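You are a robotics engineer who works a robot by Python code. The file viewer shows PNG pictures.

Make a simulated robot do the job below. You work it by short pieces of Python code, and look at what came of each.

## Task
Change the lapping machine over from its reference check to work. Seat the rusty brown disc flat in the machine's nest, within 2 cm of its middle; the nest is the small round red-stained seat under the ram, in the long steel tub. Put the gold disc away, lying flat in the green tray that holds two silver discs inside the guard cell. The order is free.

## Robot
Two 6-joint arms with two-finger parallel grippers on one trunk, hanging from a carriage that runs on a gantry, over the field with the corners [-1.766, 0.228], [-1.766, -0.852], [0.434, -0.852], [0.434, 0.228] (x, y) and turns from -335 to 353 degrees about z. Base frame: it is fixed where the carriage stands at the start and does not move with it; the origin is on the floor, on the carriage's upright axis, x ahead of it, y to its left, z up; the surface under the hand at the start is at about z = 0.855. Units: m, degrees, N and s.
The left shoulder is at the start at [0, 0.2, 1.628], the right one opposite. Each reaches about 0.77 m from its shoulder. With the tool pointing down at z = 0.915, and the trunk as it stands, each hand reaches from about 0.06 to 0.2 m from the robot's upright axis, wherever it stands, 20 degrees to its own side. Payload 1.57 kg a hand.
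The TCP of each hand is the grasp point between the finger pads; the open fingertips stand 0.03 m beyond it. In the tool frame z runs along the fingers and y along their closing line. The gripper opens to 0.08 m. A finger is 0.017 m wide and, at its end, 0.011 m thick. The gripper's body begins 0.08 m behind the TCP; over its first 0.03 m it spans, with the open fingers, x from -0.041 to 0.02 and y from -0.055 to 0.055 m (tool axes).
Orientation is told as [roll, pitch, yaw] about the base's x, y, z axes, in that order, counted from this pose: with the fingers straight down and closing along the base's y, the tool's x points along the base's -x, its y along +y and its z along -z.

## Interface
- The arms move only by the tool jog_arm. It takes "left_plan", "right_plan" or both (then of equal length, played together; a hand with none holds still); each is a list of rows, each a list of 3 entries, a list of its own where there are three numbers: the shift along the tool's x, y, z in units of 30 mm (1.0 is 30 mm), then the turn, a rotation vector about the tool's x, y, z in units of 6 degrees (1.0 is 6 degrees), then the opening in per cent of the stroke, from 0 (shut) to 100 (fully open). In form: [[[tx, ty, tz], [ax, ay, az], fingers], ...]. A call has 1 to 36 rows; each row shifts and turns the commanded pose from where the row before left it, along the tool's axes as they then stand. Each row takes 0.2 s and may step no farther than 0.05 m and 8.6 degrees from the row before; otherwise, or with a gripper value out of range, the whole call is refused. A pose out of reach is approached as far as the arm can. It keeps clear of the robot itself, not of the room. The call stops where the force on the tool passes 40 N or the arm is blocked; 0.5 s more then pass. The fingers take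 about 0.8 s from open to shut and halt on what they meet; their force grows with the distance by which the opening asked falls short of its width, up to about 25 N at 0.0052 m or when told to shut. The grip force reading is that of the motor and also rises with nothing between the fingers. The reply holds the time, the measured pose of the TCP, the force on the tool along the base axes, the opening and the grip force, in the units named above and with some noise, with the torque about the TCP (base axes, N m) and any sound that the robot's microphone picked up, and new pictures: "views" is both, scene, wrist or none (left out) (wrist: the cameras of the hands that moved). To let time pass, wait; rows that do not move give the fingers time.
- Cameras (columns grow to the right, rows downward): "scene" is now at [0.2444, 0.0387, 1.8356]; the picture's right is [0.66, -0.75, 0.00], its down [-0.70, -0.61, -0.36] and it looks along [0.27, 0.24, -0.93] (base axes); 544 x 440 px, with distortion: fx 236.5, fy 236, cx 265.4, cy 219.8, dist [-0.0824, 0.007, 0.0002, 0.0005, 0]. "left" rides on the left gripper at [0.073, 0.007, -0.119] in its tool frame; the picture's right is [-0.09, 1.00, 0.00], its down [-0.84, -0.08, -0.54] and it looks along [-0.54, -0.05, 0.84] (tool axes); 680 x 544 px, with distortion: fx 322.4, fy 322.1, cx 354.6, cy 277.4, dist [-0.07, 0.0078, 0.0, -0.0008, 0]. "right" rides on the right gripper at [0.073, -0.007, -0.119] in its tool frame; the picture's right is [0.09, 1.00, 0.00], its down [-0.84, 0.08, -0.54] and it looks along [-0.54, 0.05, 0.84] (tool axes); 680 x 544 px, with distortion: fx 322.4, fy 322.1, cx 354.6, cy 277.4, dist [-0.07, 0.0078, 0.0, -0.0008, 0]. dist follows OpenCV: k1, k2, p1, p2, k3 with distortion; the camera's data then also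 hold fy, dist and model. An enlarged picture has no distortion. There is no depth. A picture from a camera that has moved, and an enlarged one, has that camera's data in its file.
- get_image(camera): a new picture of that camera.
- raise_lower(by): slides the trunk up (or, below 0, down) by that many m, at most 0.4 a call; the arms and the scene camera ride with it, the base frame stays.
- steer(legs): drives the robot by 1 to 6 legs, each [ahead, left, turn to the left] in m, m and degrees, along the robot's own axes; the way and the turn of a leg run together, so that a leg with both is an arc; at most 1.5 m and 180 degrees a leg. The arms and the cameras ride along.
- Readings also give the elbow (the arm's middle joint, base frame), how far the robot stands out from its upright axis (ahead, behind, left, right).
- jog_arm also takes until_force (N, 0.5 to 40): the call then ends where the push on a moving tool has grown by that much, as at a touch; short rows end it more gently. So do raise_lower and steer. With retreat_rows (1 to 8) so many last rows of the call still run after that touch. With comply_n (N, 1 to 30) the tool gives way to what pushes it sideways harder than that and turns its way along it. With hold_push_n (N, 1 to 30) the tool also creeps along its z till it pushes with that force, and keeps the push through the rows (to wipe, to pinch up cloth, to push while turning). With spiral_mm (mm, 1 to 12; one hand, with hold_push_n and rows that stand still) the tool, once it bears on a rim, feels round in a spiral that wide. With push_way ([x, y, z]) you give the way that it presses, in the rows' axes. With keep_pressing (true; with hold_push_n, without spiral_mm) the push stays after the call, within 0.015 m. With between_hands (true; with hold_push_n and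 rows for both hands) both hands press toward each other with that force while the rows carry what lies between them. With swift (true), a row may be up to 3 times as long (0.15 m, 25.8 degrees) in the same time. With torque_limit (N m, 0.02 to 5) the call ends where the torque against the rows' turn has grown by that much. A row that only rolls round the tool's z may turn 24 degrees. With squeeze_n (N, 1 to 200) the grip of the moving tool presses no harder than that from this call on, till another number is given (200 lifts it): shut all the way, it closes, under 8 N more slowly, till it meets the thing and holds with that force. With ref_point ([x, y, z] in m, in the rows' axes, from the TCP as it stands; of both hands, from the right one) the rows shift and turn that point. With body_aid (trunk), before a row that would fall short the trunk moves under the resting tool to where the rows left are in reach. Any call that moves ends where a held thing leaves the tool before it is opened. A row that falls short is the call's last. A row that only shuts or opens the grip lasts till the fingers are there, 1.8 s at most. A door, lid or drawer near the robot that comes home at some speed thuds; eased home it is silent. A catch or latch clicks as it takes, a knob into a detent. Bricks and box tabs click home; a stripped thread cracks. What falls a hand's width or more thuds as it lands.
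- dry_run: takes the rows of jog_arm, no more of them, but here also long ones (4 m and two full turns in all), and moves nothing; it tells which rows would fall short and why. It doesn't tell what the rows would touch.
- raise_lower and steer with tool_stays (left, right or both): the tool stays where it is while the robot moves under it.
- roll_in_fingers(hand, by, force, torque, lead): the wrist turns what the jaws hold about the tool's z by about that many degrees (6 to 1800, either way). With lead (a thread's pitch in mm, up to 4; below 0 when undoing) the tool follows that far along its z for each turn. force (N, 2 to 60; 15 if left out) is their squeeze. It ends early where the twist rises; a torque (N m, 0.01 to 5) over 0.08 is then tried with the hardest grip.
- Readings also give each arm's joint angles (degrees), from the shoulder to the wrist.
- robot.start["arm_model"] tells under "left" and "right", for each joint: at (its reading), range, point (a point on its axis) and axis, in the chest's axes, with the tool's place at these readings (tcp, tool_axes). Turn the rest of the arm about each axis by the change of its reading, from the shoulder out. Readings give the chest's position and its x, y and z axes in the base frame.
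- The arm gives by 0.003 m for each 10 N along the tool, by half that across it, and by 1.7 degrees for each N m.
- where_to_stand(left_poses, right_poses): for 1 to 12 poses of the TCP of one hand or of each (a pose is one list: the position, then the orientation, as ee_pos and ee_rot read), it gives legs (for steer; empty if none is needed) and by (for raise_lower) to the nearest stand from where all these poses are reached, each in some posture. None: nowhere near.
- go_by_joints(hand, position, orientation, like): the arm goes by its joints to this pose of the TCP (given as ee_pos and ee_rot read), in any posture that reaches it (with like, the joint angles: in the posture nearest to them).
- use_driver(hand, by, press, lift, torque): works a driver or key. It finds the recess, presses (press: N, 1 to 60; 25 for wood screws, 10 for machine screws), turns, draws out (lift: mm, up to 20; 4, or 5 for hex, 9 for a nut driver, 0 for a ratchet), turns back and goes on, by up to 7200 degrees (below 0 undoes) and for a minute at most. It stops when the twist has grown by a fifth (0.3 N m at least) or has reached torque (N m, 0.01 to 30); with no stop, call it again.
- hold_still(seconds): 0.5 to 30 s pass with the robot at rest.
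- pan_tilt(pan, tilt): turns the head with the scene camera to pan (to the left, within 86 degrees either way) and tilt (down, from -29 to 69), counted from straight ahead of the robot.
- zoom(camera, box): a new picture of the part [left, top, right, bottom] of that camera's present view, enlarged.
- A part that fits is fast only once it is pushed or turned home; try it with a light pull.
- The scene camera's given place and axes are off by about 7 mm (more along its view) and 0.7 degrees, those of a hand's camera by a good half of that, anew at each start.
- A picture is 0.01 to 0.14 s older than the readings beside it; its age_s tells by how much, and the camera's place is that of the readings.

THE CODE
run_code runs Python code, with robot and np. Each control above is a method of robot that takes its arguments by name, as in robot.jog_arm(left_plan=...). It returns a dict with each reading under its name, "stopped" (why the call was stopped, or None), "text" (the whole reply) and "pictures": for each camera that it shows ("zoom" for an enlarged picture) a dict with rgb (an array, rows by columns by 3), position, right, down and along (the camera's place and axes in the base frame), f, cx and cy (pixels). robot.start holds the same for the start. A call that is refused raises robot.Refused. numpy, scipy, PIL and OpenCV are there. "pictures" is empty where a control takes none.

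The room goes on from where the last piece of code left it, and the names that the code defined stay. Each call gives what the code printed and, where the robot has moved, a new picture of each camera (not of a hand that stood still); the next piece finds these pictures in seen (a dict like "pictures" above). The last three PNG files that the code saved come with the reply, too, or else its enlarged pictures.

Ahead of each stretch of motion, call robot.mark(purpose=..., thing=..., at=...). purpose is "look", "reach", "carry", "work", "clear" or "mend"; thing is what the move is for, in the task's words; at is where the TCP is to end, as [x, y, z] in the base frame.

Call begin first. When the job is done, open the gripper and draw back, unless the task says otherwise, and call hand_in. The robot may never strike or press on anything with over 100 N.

Request:
begin()

```text
The code runs in /workdir/runs/start0.
time_s: 0.0
left_ee_pos: [0.321, 0.1995, 1.0005]
left_ee_rot: [0.0, -28.5, 0.1]
left_force: [0.7, 0.6, -0.1]
left_ft_torque: [-0.01, -0.03, -0.03]
left_grip_width: 0.0801
left_finger_force: 0.2
left_joint angles: [0.0, -4.1, 0.0, 70.2, 0.0, -37.4, 0.0]
left_elbow: [0.0124, 0.1985, 1.321]
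right_ee_pos: [0.3259, -0.355, 1.0001]
right_ee_rot: [0.0, 0.0, 0.0]
right_force: [0.5, 0.0, -0.4]
right_ft_torque: [0.01, -0.03, 0.01]
right_grip_width: 0.0799
right_finger_force: 0.0
right_joint angles: [25.3, 31.5, 0.0, 23.5, 0.0, -55.0, -25.3]
right_elbow: [0.1692, -0.28, 1.3855]
trunk travel left (down, up): [-0.627, 0.009]
robot x, y, heading: [0.0026, -0.0012, -0.0]
stands out: [0.375, 0.094, 0.263, 0.409]
chest position: [-0.0001, 0.0002, 1.6279]
chest axes: [[1.0, 0.0, 0.0], [0.0, 1.0, 0.0], [0.0, 0.0, 1.0]]
head pan, tilt: [41.1, 68.8]
at 0 s; pictures: scene, right, left
```

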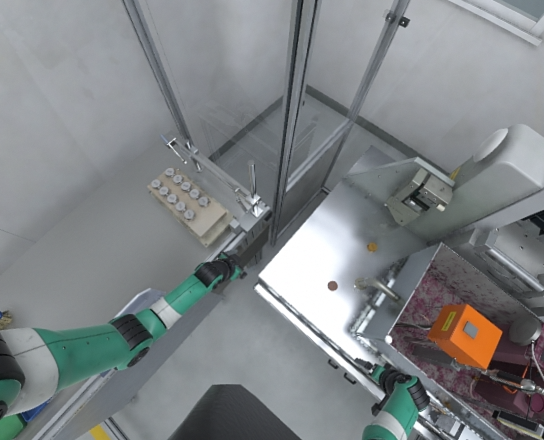

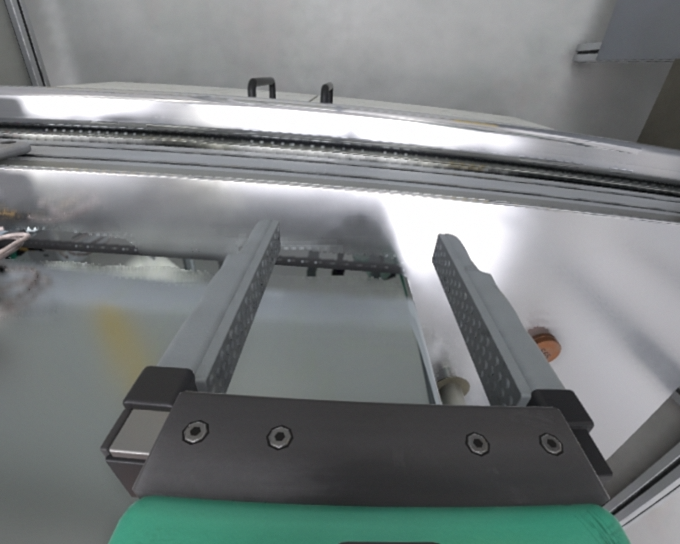

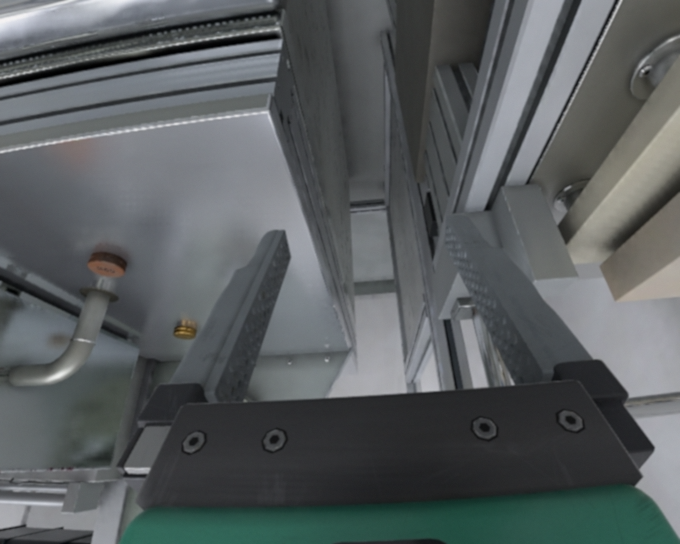

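```python
import json
print({k:(v if k not in('pictures',) else None) for k,v in robot.start.items()})
for k,p in robot.start['pictures'].items():
    print(k,{a:b for a,b in p.items() if a!='rgb'})
z=robot.zoom(camera='scene',box=[290,210,420,320])
z2=robot.zoom(camera='scene',box=[350,240,544,440])
```

```text
{'stopped': None, 'text': 'time_s: 0.0\nleft_ee_pos: [0.321, 0.1995, 1.0005]\nleft_ee_rot: [0.0, -28.5, 0.1]\nleft_force: [0.7, 0.6, -0.1]\nleft_ft_torque: [-0.01, -0.03, -0.03]\nleft_grip_width: 0.0801\nleft_finger_force: 0.2\nleft_joint angles: [0.0, -4.1, 0.0, 70.2, 0.0, -37.4, 0.0]\nleft_elbow: [0.0124, 0.1985, 1.321]\nright_ee_pos: [0.3259, -0.355, 1.0001]\nright_ee_rot: [0.0, 0.0, 0.0]\nright_force: [0.5, 0.0, -0.4]\nright_ft_torque: [0.01, -0.03, 0.01]\nright_grip_width: 0.0799\nright_finger_force: 0.0\nright_joint angles: [25.3, 31.5, 0.0, 23.5, 0.0, -55.0, -25.3]\nright_elbow: [0.1692, -0.28, 1.3855]\ntrunk travel left (down, up): [-0.627, 0.009]\nrobot x, y, heading: [0.0026, -0.0012, -0.0]\nstands out: [0.375, 0.094, 0.263, 0.409]\nchest position: [-0.0001, 0.0002, 1.6279]\nchest axes: [[1.0, 0.0, 0.0], [0.0, 1.0, 0.0], [0.0, 0.0, 1.0]]\nhead pan, tilt: [41.1, 68.8]', 'time_s': 0.0, 'left_ee_pos': [0.321, 0.1995, 1.0005], 'left_ee_rot': [0.0, -28.5, 0.1], 'left_force': [0.7, 0.6, -0.1], 'left_ft_torque': [-0.01, -0.03, -0.03], 'left_grip_width': 0.0801, 'left_finger_force': 0.2, 'left_joint angles': [0.0, -4.1, 0.0, 70.2, 0.0, -37.4, 0.0], 'left_elbow': [0.0124, 0.1985, 1.321], 'right_ee_pos': [0.3259, -0.355, 1.0001], 'right_ee_rot': [0.0, 0.0, 0.0], 'right_force': [0.5, 0.0, -0.4], 'right_ft_torque': [0.01, -0.03, 0.01], 'right_grip_width': 0.0799, 'right_finger_force': 0.0, 'right_joint angles': [25.3, 31.5, 0.0, 23.5, 0.0, -55.0, -25.3], 'right_elbow':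 [0.1692, -0.28, 1.3855], 'trunk travel left (down, up)': [-0.627, 0.009], 'robot x, y, heading': [0.0026, -0.0012, -0.0], 'stands out': [0.375, 0.094, 0.263, 0.409], 'chest position': [-0.0001, 0.0002, 1.6279], 'chest axes': [[1.0, 0.0, 0.0], [0.0, 1.0, 0.0], [0.0, 0.0, 1.0]], 'head pan, tilt': [41.1, 68.8], 'pictures': None, 'arm_model': {'left': {'at': [0.01, -4.12, 0.0, 70.15, -0.01, -37.39, 0.0], 'range': [[-107.0, 107.0], [-66.0, 124.0], [0.0, 0.0], [2.0, 147.0], [-164.0, 164.0], [-55.0, 115.0], [-172.0, 172.0]], 'point': [[0.0, 0.1996, 0.0952], [0.0, 0.1996, 0.0], [-0.0065, 0.1996, -0.0906], [0.0116, 0.1996, -0.3045], [0.0667, 0.1996, -0.3656], [0.2128, 0.1996, -0.4305], [0.2464, 0.1996, -0.492]], 'axis': [[0.0, 0.0, 1.0], [0.0002, -1.0, 0.0], [0.0, 0.0, 0.0], [0.0002, -1.0, 0.0], [-0.9138, -0.0002, 0.4062], [0.0002, -1.0, -0.0001], [-0.4794, -0.0002, 0.8776]], 'slides': [False, False, False, False, False, False, False], 'tcp': [0.3207, 0.1997, -0.628], 'tool_axes': [[-0.8776, -0.0001, -0.4794], [-0.0002, 1.0, 0.0001], [0.4794, 0.0002, -0.8776]]}, 'right': {'at': [25.31, 31.49, 0.0, 23.51, 0.0, -55.0, -25.31], 'range': [[-107.0, 107.0], [-66.0, 124.0], [0.0, 0.0], [2.0, 147.0], [-164.0, 164.0], [-55.0, 115.0], [-172.0, 172.0]], 'point': [[0.0, -0.1996, 0.0952], [0.0, -0.1996, 0.0], [0.0429, -0.2199, -0.0775], [0.1688, -0.2794, -0.2408], [0.2072, -0.2976, -0.3113], [0.3256, -0.3536, -0.403], [0.3256, -0.3536, -0.473]], 'axis': [[0.0, 0.0, -1.0], [-0.4276, -0.904, 0.0], [0.0, 0.0, 0.0], [-0.4276, -0.904, 0.0], [0.7405, -0.3503, -0.5736], [-0.4275, -0.904, 0.0001], [0.0, -0.0001, -1.0]], 'slides': [False, False, False, False, False, False, False], 'tcp': [0.3256, -0.3536, -0.628], 'tool_axes': [[-1.0, 0.0, 0.0], [0.0, 1.0, -0.0001], [0.0, -0.0001, -1.0]]}}}
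scene {'position': array([0.2444, 0.0387, 1.8356]), 'right': array([ 0.657 , -0.7539,  0.    ]), 'down': array([-0.7027, -0.6123, -0.3624]), 'along': array([ 0.2732,  0.2381, -0.932 ]), 'f': 236.5, 'cx': 265.4, 'cy': 219.8, 'fy': 236.0, 'dist': array([-0.0824,  0.007 ,  0.0002,  0.0005,  0.    ]), 'model': 'radial', 'age_s': 0.108}
right {'position': array([ 0.2518, -0.3596,  1.1188]), 'right': array([-9.250e-02,  9.957e-01,  1.000e-04]), 'down': array([0.8366, 0.0777, 0.5423]), 'along': array([ 0.54  ,  0.0503, -0.8402]), 'f': 322.4, 'cx': 354.6, 'cy': 277.4, 'fy': 322.1, 'dist': array([-0.07  ,  0.0078,  0.    , -0.0008,  0.    ]), 'model': 'radial', 'age_s': 0.115}
left {'position': array([0.1991, 0.2063, 1.0696]), 'right': array([0.0803, 0.9958, 0.0443]), 'down': array([ 0.4757, -0.0773,  0.8762]), 'along': array([ 0.8759, -0.0493, -0.4799]), 'f': 322.4, 'cx': 354.6, 'cy': 277.4, 'fy': 322.1, 'dist': array([-0.07  ,  0.0078,  0.    , -0.0008,  0.    ]), 'model': 'radial', 'age_s': 0.099}
at 0 s; pictures: 002_zoom.png, 003_zoom.png
```

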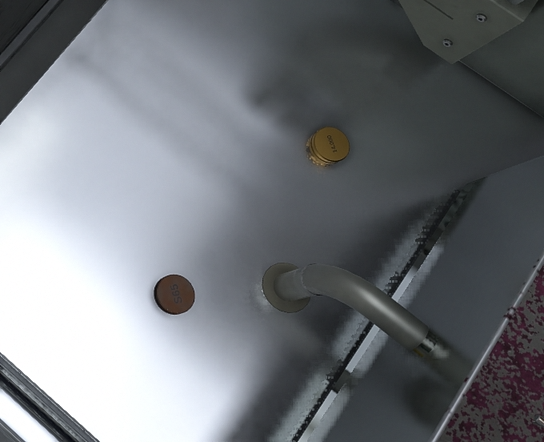

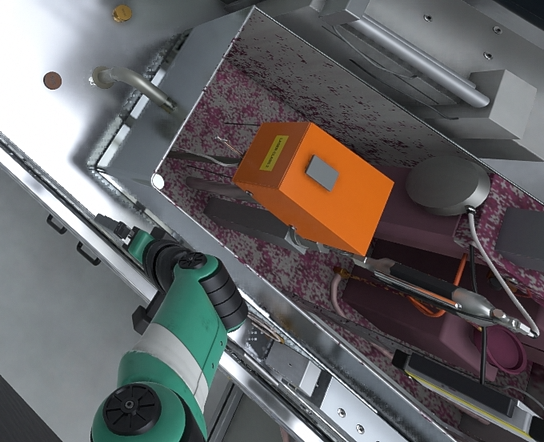

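```python
from PIL import Image
import cv2
S0=robot.start['pictures']['scene']; L0=robot.start['pictures']['left']; R0=robot.start['pictures']['right']
Z0=z['pictures']['zoom']
print({a:b for a,b in Z0.items() if a!='rgb'})
zl=robot.zoom(camera='left',box=[60,220,220,360])['pictures']['zoom']
zr=robot.zoom(camera='right',box=[480,290,600,400])['pictures']['zoom']
robot.mark(purpose='look',thing="the machine's nest",at=[0.326,-0.355,1.0])
r=robot.pan_tilt(pan=-55,tilt=60)
S1=r['pictures']['scene']
print(r['text'])
def save(p,name,s=2):
    im=p['rgb'] if isinstance(p,dict) else p
    Image.fromarray(cv2.resize(im,None,fx=s,fy=s,interpolation=cv2.INTER_CUBIC)).save(name)
save(S1,'s1.png');save(zl,'zl.png',1);save(zr,'zr.png',1)
```

```text
{'position': array([0.2444, 0.0387, 1.8356]), 'right': array([ 0.657 , -0.7539,  0.    ]), 'down': array([-0.7027, -0.6123, -0.3624]), 'along': array([ 0.2732,  0.2381, -0.932 ]), 'f': 900.1, 'cx': -85.0, 'cy': 38.6, 'age_s': 0.108}
time_s: 2.1
left_ee_pos: [0.321, 0.1995, 1.0005]
left_ee_rot: [0.0, -28.5, 0.1]
left_force: [-0.7, 0.1, -0.6]
left_ft_torque: [-0.01, -0.01, 0.01]
left_grip_width: 0.0801
left_finger_force: 0.0
left_joint angles: [0.0, -4.1, 0.0, 70.2, 0.0, -37.4, 0.0]
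left_elbow: [0.0124, 0.1985, 1.321]
right_ee_pos: [0.3259, -0.355, 1.0001]
right_ee_rot: [0.0, 0.0, 0.0]
right_force: [0.2, 0.0, 0.7]
right_ft_torque: [0.01, 0.01, 0.0]
right_grip_width: 0.0799
right_finger_force: 0.1
right_joint angles: [25.3, 31.5, 0.0, 23.5, 0.0, -55.0, -25.3]
right_elbow: [0.1692, -0.28, 1.3855]
trunk travel left (down, up): [-0.627, 0.009]
robot x, y, heading: [0.0026, -0.0012, -0.0]
stands out: [0.375, 0.094, 0.263, 0.409]
chest position: [-0.0001, 0.0002, 1.6279]
chest axes: [[1.0, 0.0, 0.0], [0.0, 1.0, 0.0], [0.0, 0.0, 1.0]]
head pan, tilt: [-55.0, 60.0]
at 2 s; pictures: scene, s1.png, zl.png, zr.png
```

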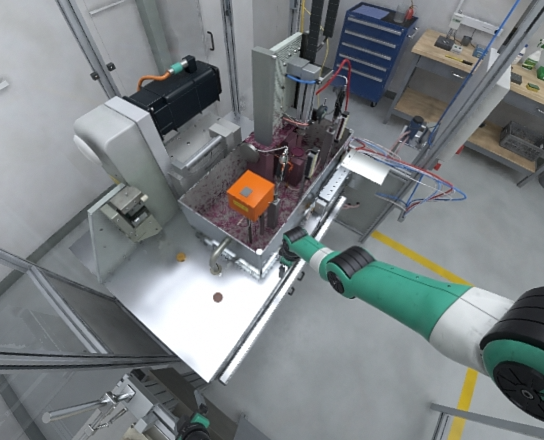

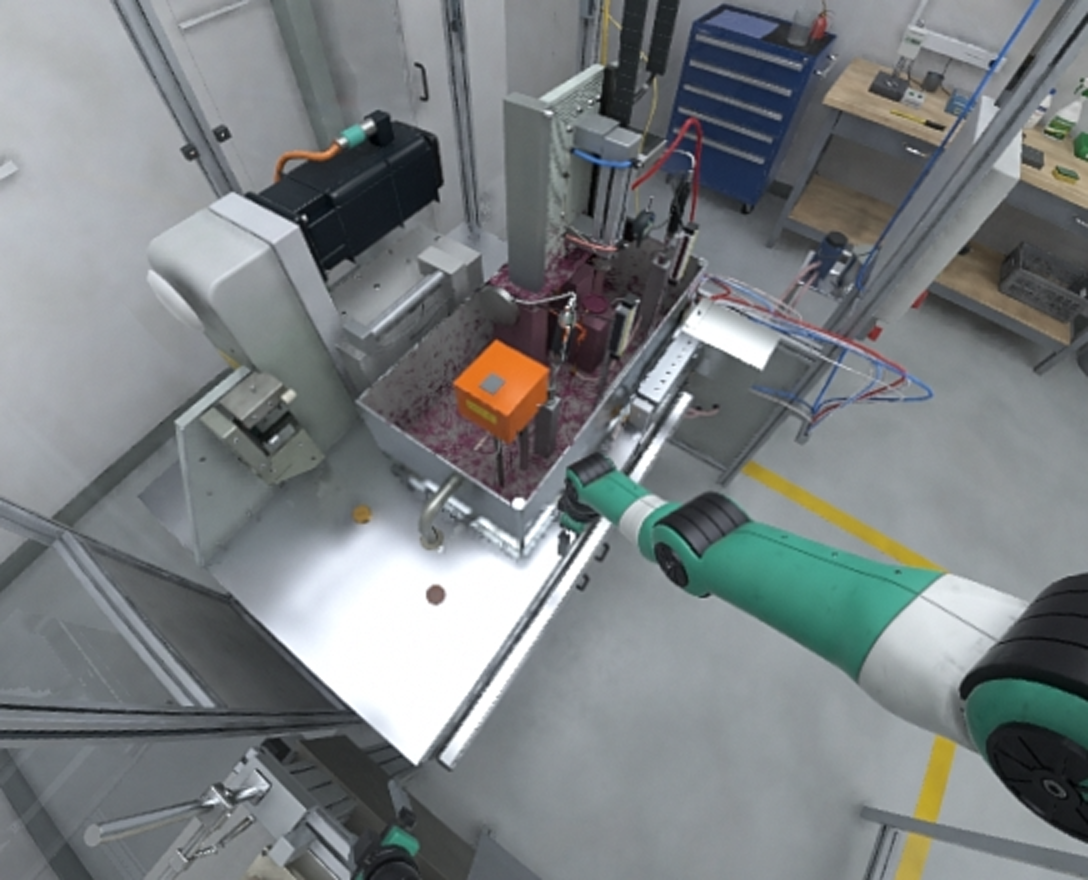

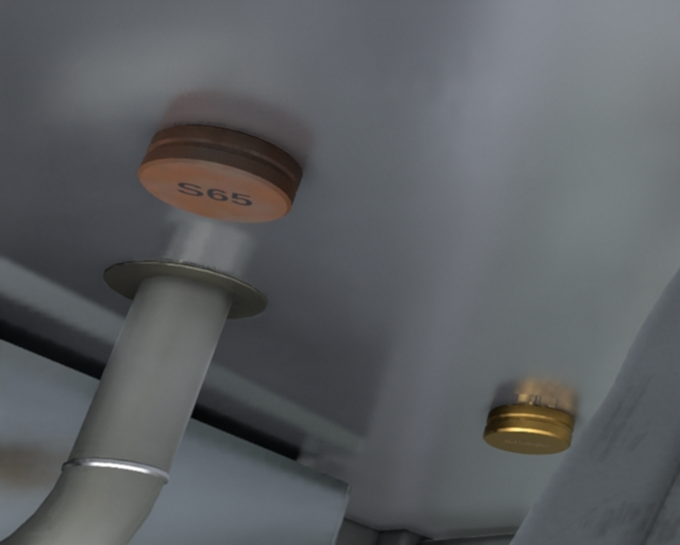

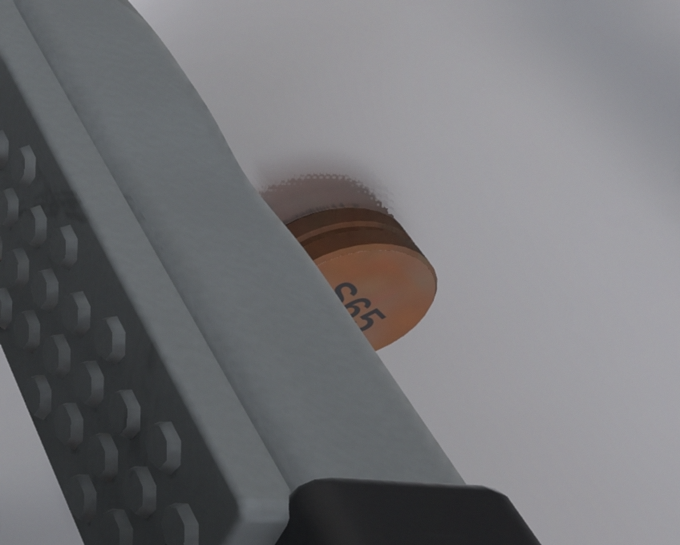

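```python
print({a:b for a,b in S1.items() if a!='rgb'})
def zoom(cam,box):
    return robot.zoom(camera=cam,box=box)['pictures']['zoom']
Z1a=zoom('scene',[240,70,370,200]); Z1b=zoom('scene',[270,120,335,185]); Z1c=zoom('scene',[160,240,250,313])
save(Z1a,'a.png');save(Z1b,'b.png');save(Z1c,'c.png')
```

```text
{'position': array([ 0.2405, -0.0579,  1.8455]), 'right': array([-0.8194, -0.5733,  0.    ]), 'down': array([-0.4966,  0.7098, -0.4995]), 'along': array([ 0.2864, -0.4093, -0.8663]), 'f': 236.5, 'cx': 265.4, 'cy': 219.8, 'fy': 236.0, 'dist': array([-0.0824,  0.007 ,  0.0002,  0.0005,  0.    ]), 'model': 'radial', 'age_s': 0.1}
at 2 s; pictures: a.png, b.png, c.png
```

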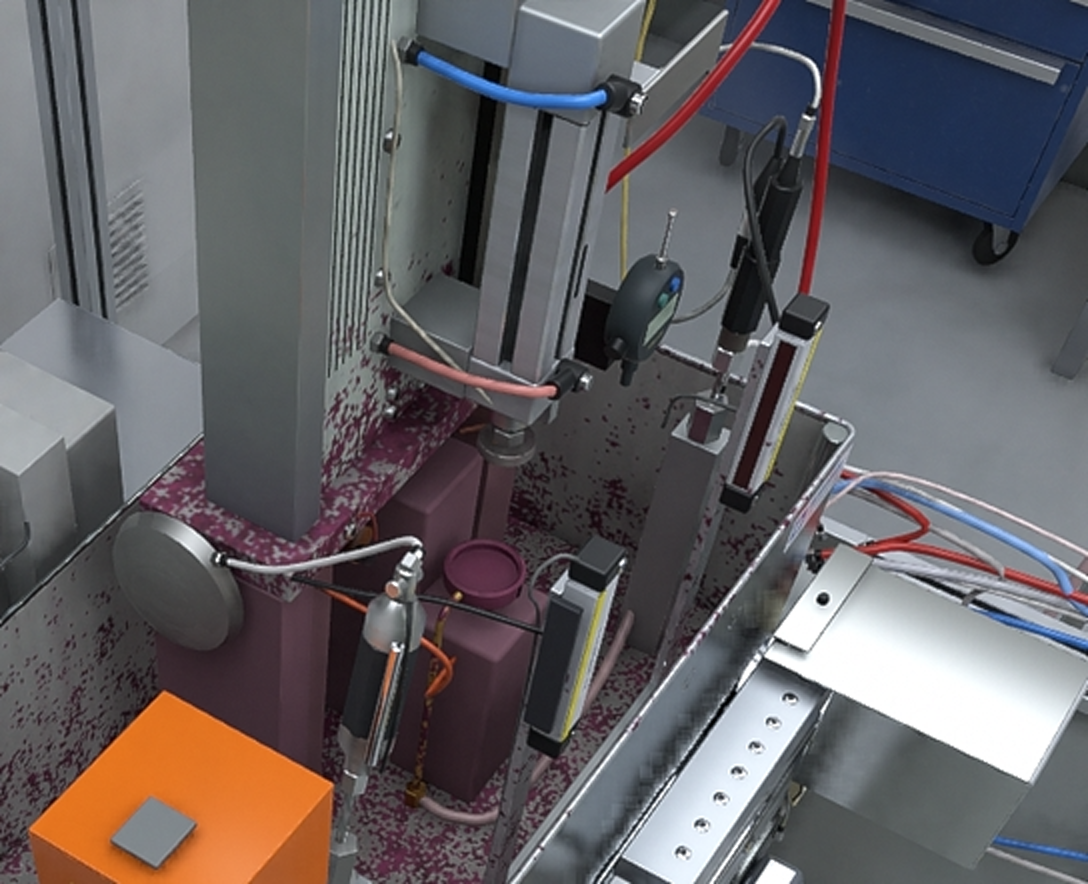

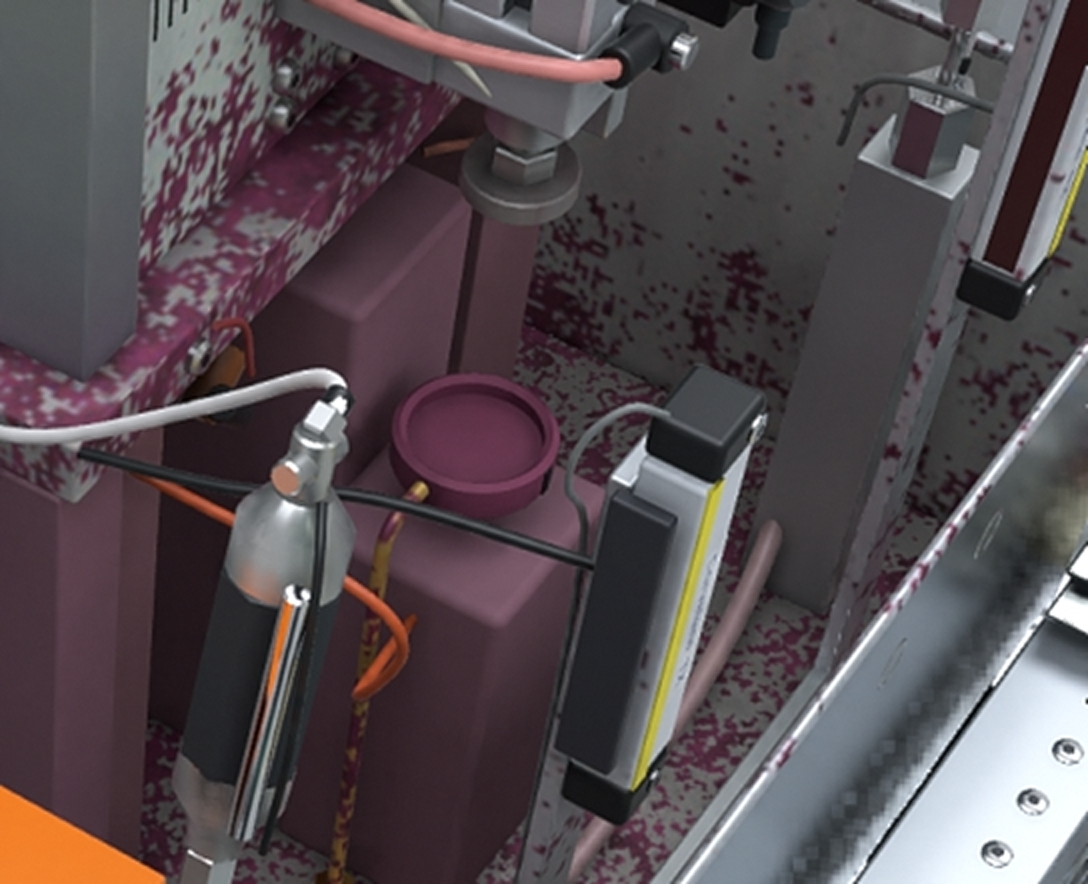

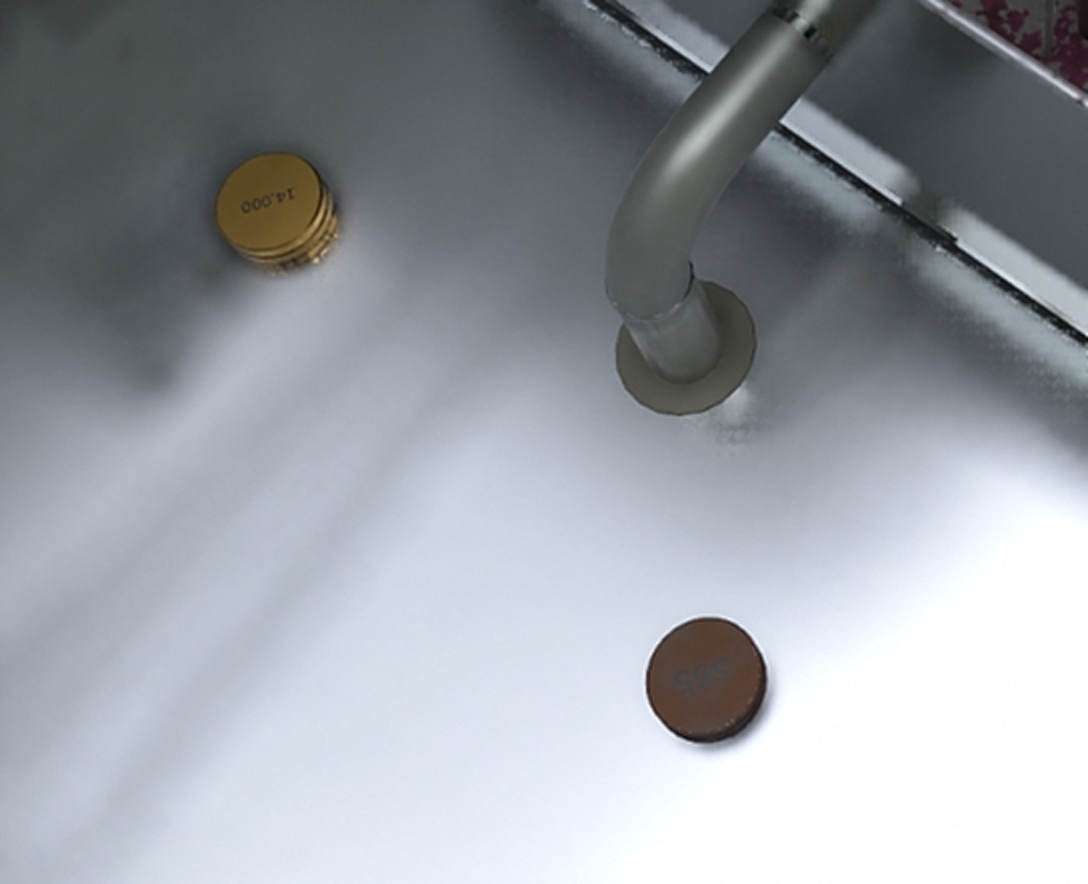

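```python
def ray(p,u,v):
    f=p['f'];fy=p.get('fy',f)
    if 'dist' in p and p['dist'] is not None:
        K=np.array([[f,0,p['cx']],[0,fy,p['cy']],[0,0,1.]])
        xy=cv2.undistortPointsIter(np.array([[[u,v]]],float),K,np.array(p['dist'],float),None,None,(3,100,1e-9))[0,0]
    else: xy=[(u-p['cx'])/f,(v-p['cy'])/fy]
    d=xy[0]*np.array(p['right'])+xy[1]*np.array(p['down'])+np.array(p['along'])
    return np.array(p['position']),d/np.linalg.norm(d)
def onz(p,u,v,z):
    o,d=ray(p,u,v);return o+d*(z-o[2])/d[2]
def proj(p,X):
    X=np.atleast_2d(np.array(X,float))-p['position']
    c=np.stack([X@p['right'],X@p['down'],X@p['along']],1)
    f=p['f'];fy=p.get('fy',f)
    K=np.array([[f,0,p['cx']],[0,fy,p['cy']],[0,0,1.]])
    return cv2.projectPoints(c,np.zeros(3),np.zeros(3),K,np.array(p.get('dist',np.zeros(5)),float))[0][:,0]
def tri(*obs):
    A=np.zeros((3,3));b=np.zeros(3);rs=[]
    for p,u,v in obs:
        o,d=ray(p,u,v);M=np.eye(3)-np.outer(d,d);A+=M;b+=M@o;rs.append((o,M))
    X=np.linalg.solve(A,b)
    return X.round(4),[round(float(np.linalg.norm(M@(X-o))),4) for o,M in rs]
np.set_printoptions(precision=4,suppress=True)
print('brown',tri((Z0,175.5,294),(Z1c,705/2,677/2),(zl,215,190),(zr,358,301)))
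print('gold',tri((Z0,330,144),(Z1c,269/2,202/2),(zl,527,441)))
Z0b=z2['pictures']['zoom']
print('nest',tri((Z0b,506,351),(Z1b,476/2,430/2)))
robot.mark(purpose='look',thing="the green tray",at=[0.321,0.2,1.0])
r=robot.pan_tilt(pan=86,tilt=69)
S2=r['pictures']['scene'];save(S2,'s2.png')
print({a:b for a,b in S2.items() if a!='rgb'})
```

```text
brown (array([ 0.5024, -0.1113,  0.8628]), [0.0108, 0.0124, 0.0041, 0.0035])
gold (array([ 0.7473, -0.147 ,  0.8675]), [0.0119, 0.0133, 0.0036])
nest (array([ 0.5516, -0.7542,  1.1192]), [0.0104, 0.0104])
{'position': array([0.2042, 0.0588, 1.8357]), 'right': array([ 0.9974, -0.0719,  0.    ]), 'down': array([-0.0669, -0.929 , -0.364 ]), 'along': array([ 0.0262,  0.363 , -0.9314]), 'f': 236.5, 'cx': 265.4, 'cy': 219.8, 'fy': 236.0, 'dist': array([-0.0824,  0.007 ,  0.0002,  0.0005,  0.    ]), 'model': 'radial', 'age_s': 0.113}
at 5 s; pictures: scene, s2.png
```

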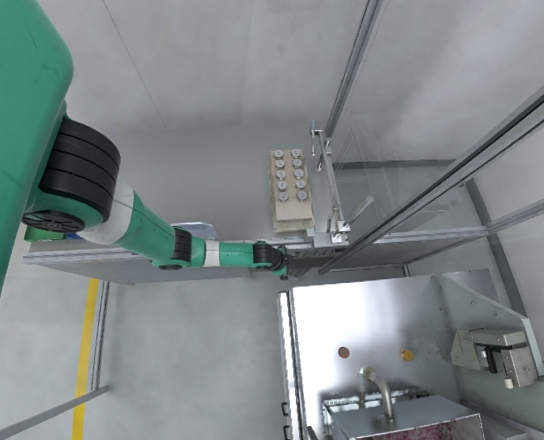

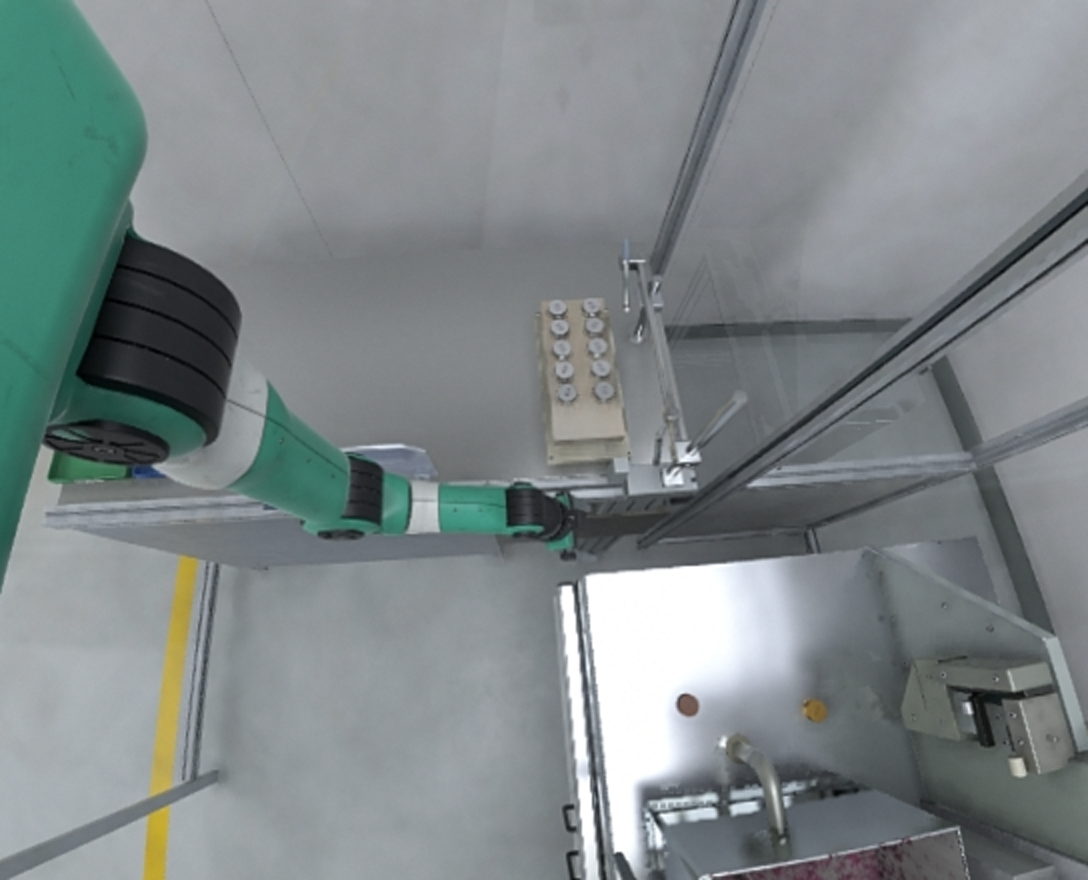

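```python
Z2a=zoom('scene',[10,190,120,280]);Z2b=zoom('scene',[330,315,425,392]);Z2c=zoom('scene',[220,180,400,325])
save(Z2a,'a.png');save(Z2b,'b.png');save(Z2c,'c.png')
```

```text
at 5 s; pictures: a.png, b.png, c.png
```

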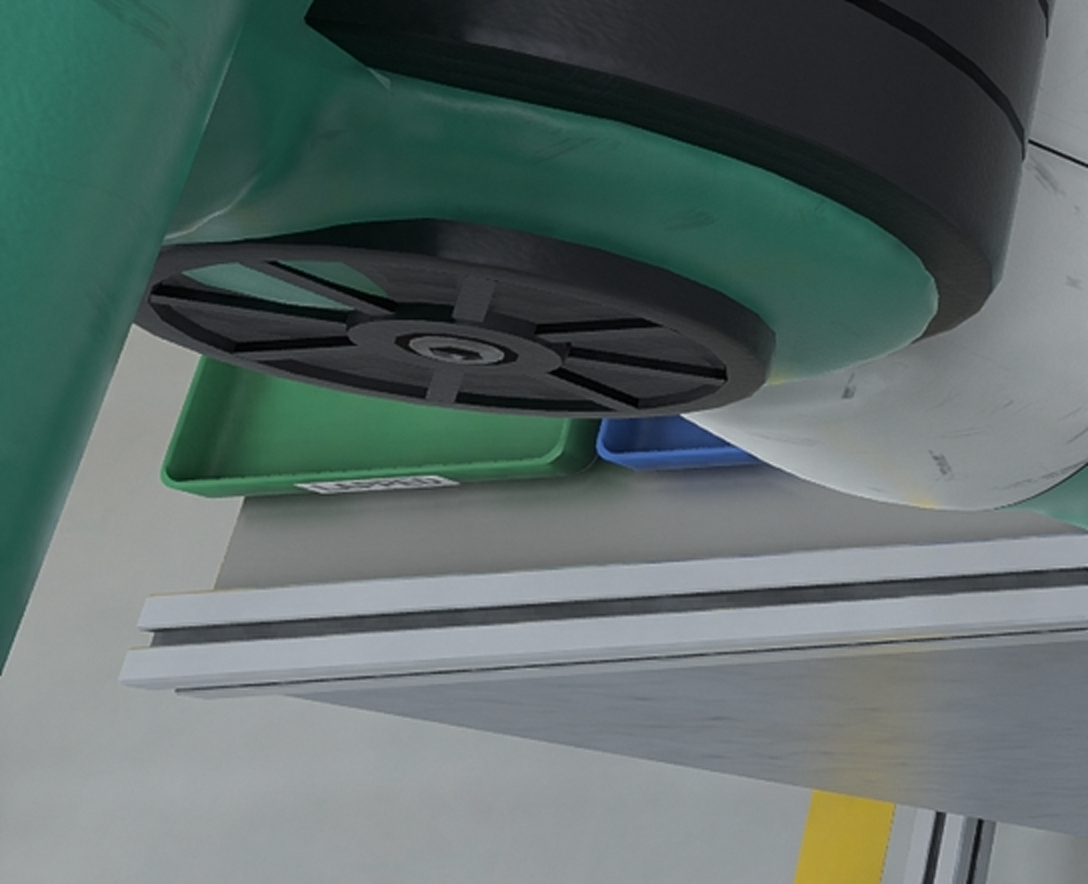

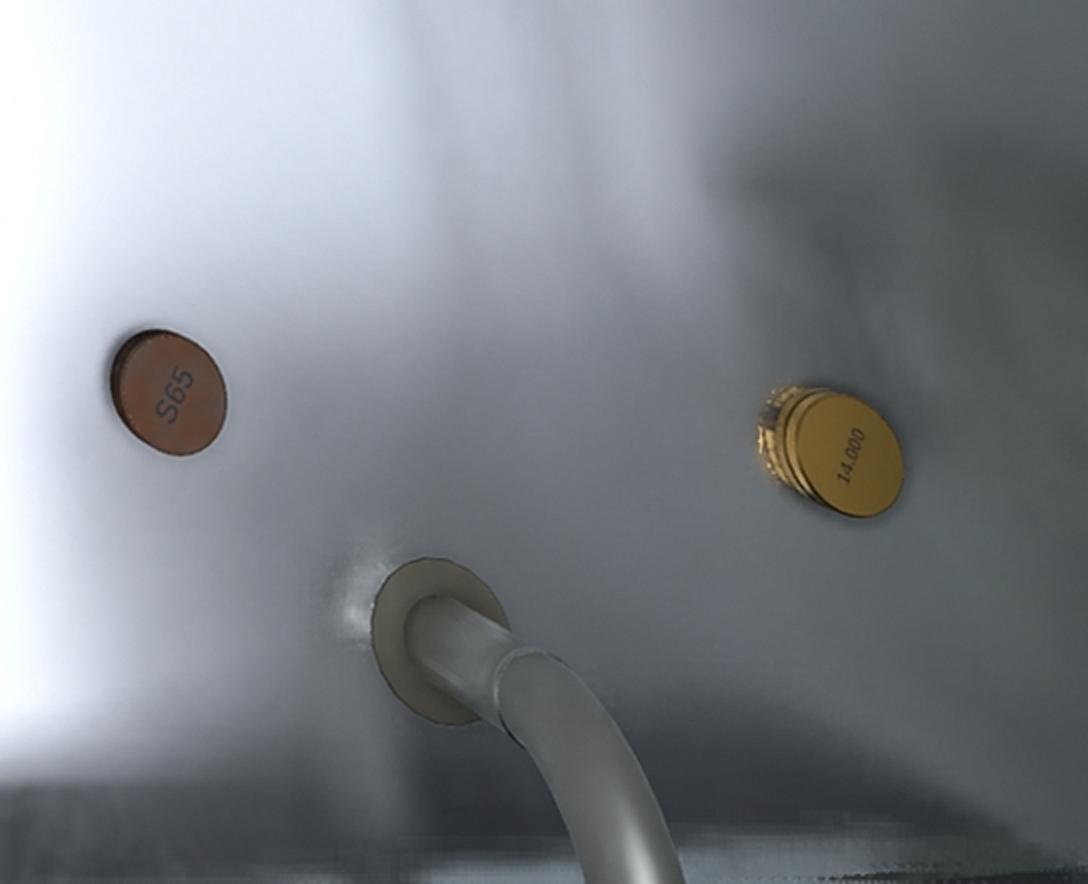

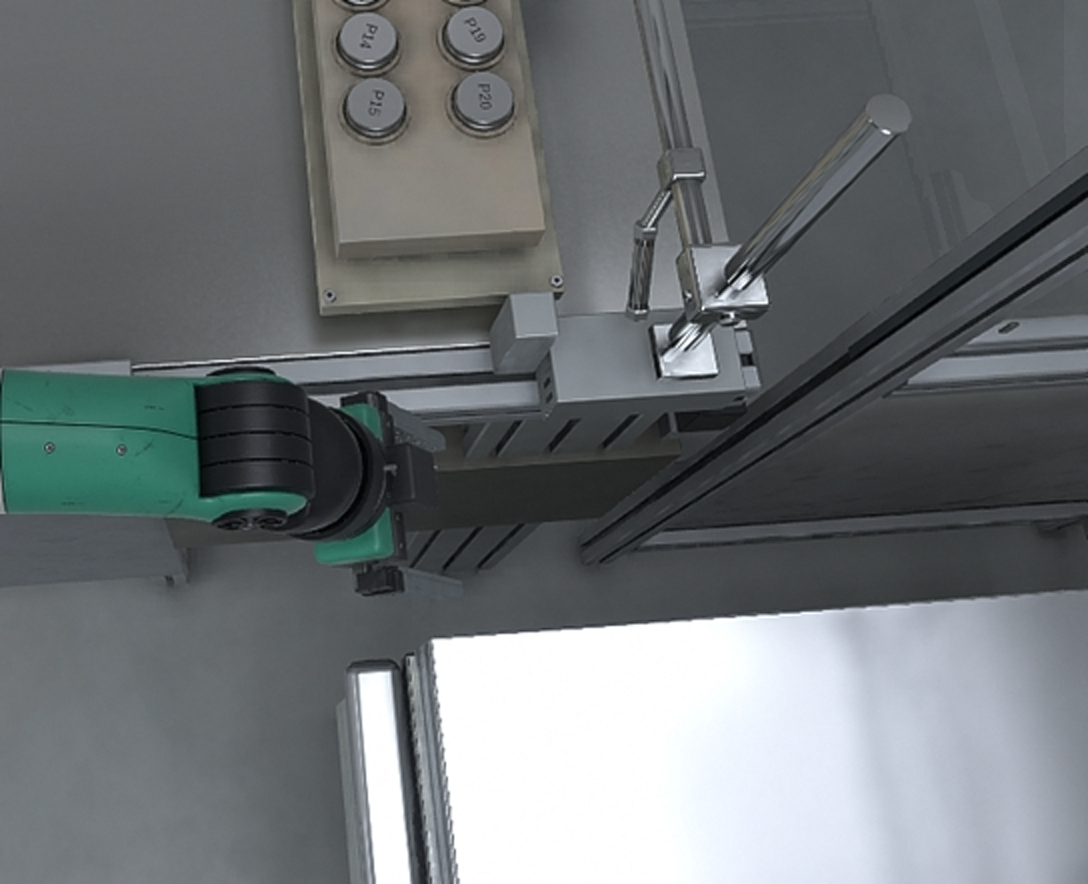

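```python
def crop(p,box,name,s=4,grid=10,pts=None):
    im=p['rgb'] if isinstance(p,dict) else p
    x0,y0,x1,y1=box
    c=cv2.resize(im[y0:y1,x0:x1],None,fx=s,fy=s,interpolation=cv2.INTER_CUBIC).copy()
    if grid:
        for x in range((x0//grid+1)*grid,x1,grid):
            X=int((x-x0+.5)*s);cv2.line(c,(X,0),(X,8),(255,255,0),1);cv2.putText(c,str(x),(X-12,20),0,.35,(255,255,0),1)
            for y in range((y0//grid+1)*grid,y1,grid):
                cv2.circle(c,(X,int((y-y0+.5)*s)),1,(255,255,0),-1)
        for y in range((y0//grid+1)*grid,y1,grid):
            Y=int((y-y0+.5)*s);cv2.line(c,(0,Y),(8,Y),(255,255,0),1);cv2.putText(c,str(y),(10,Y+4),0,.35,(255,255,0),1)
    if pts is not None:
        for u,v in pts: cv2.circle(c,(int((u-x0+.5)*s),int((v-y0+.5)*s)),2,(255,0,0),-1)
    Image.fromarray(c).save(name)
crop(Z0b,[272,140,544,440],'a.png',4,20)
crop(Z0b,[0,0,300,300],'b.png',4,20)
crop(S0,[0,0,544,440],'c.png',2,0)
print(Z0b['rgb'].shape,Z1a['rgb'].shape)
```

```text
(442, 544, 3) (442, 544, 3)
at 5 s; pictures: a.png, b.png, c.png
```

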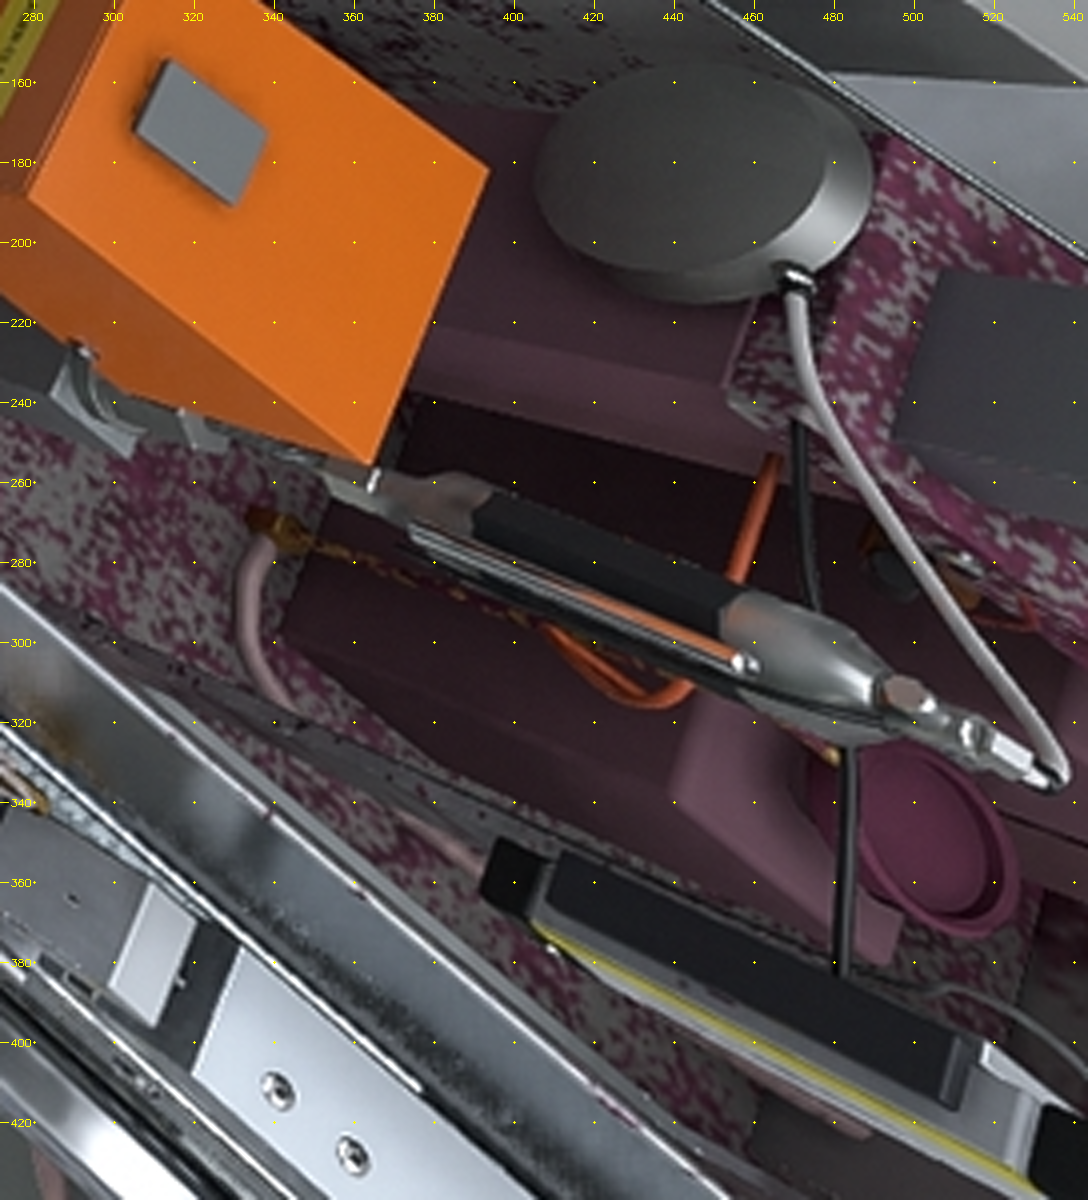

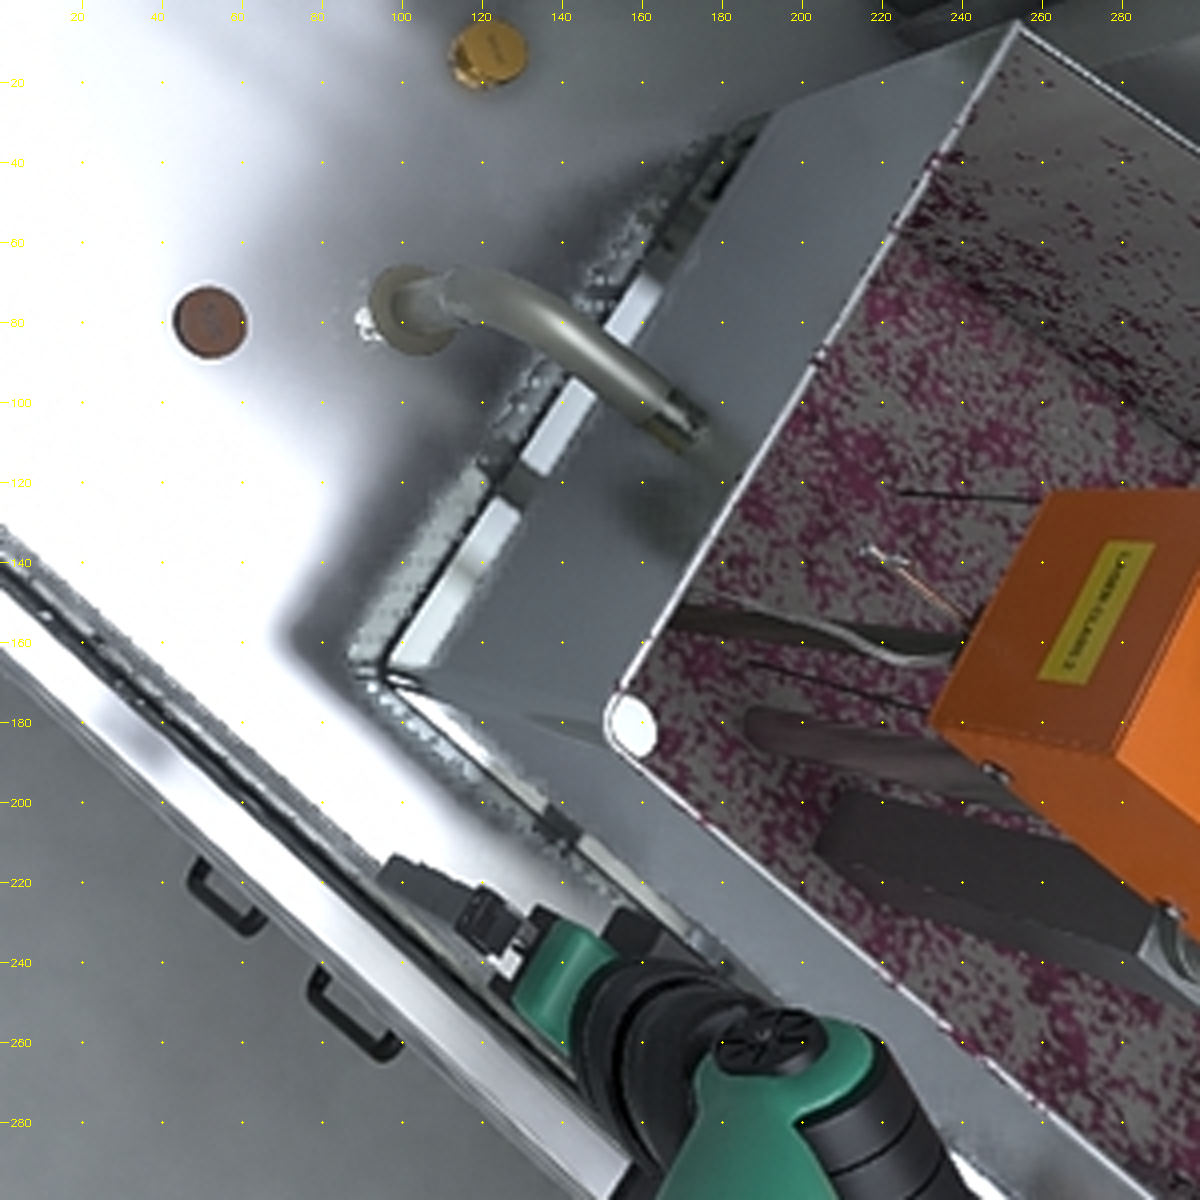

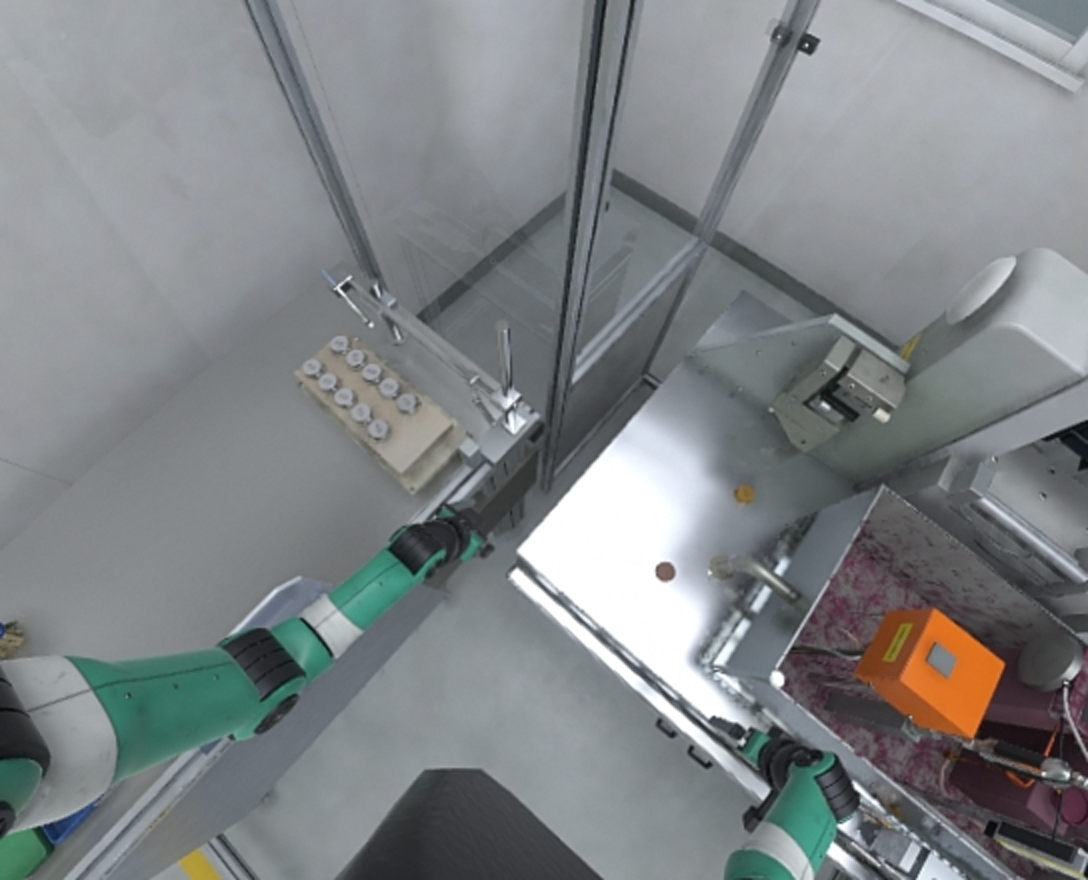

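```python
crop(S1,[80,150,300,400],'a.png',5,20)
zl2=zoom('left',[200,60,360,188]);zl3=zoom('left',[520,20,680,250])
crop(zl2,[0,0,680,544],'b.png',2,40);crop(zl3,[0,0,zl3['rgb'].shape[1],zl3['rgb'].shape[0]],'c.png',2,40)
```

```text
at 5 s; pictures: a.png, b.png, c.png
```

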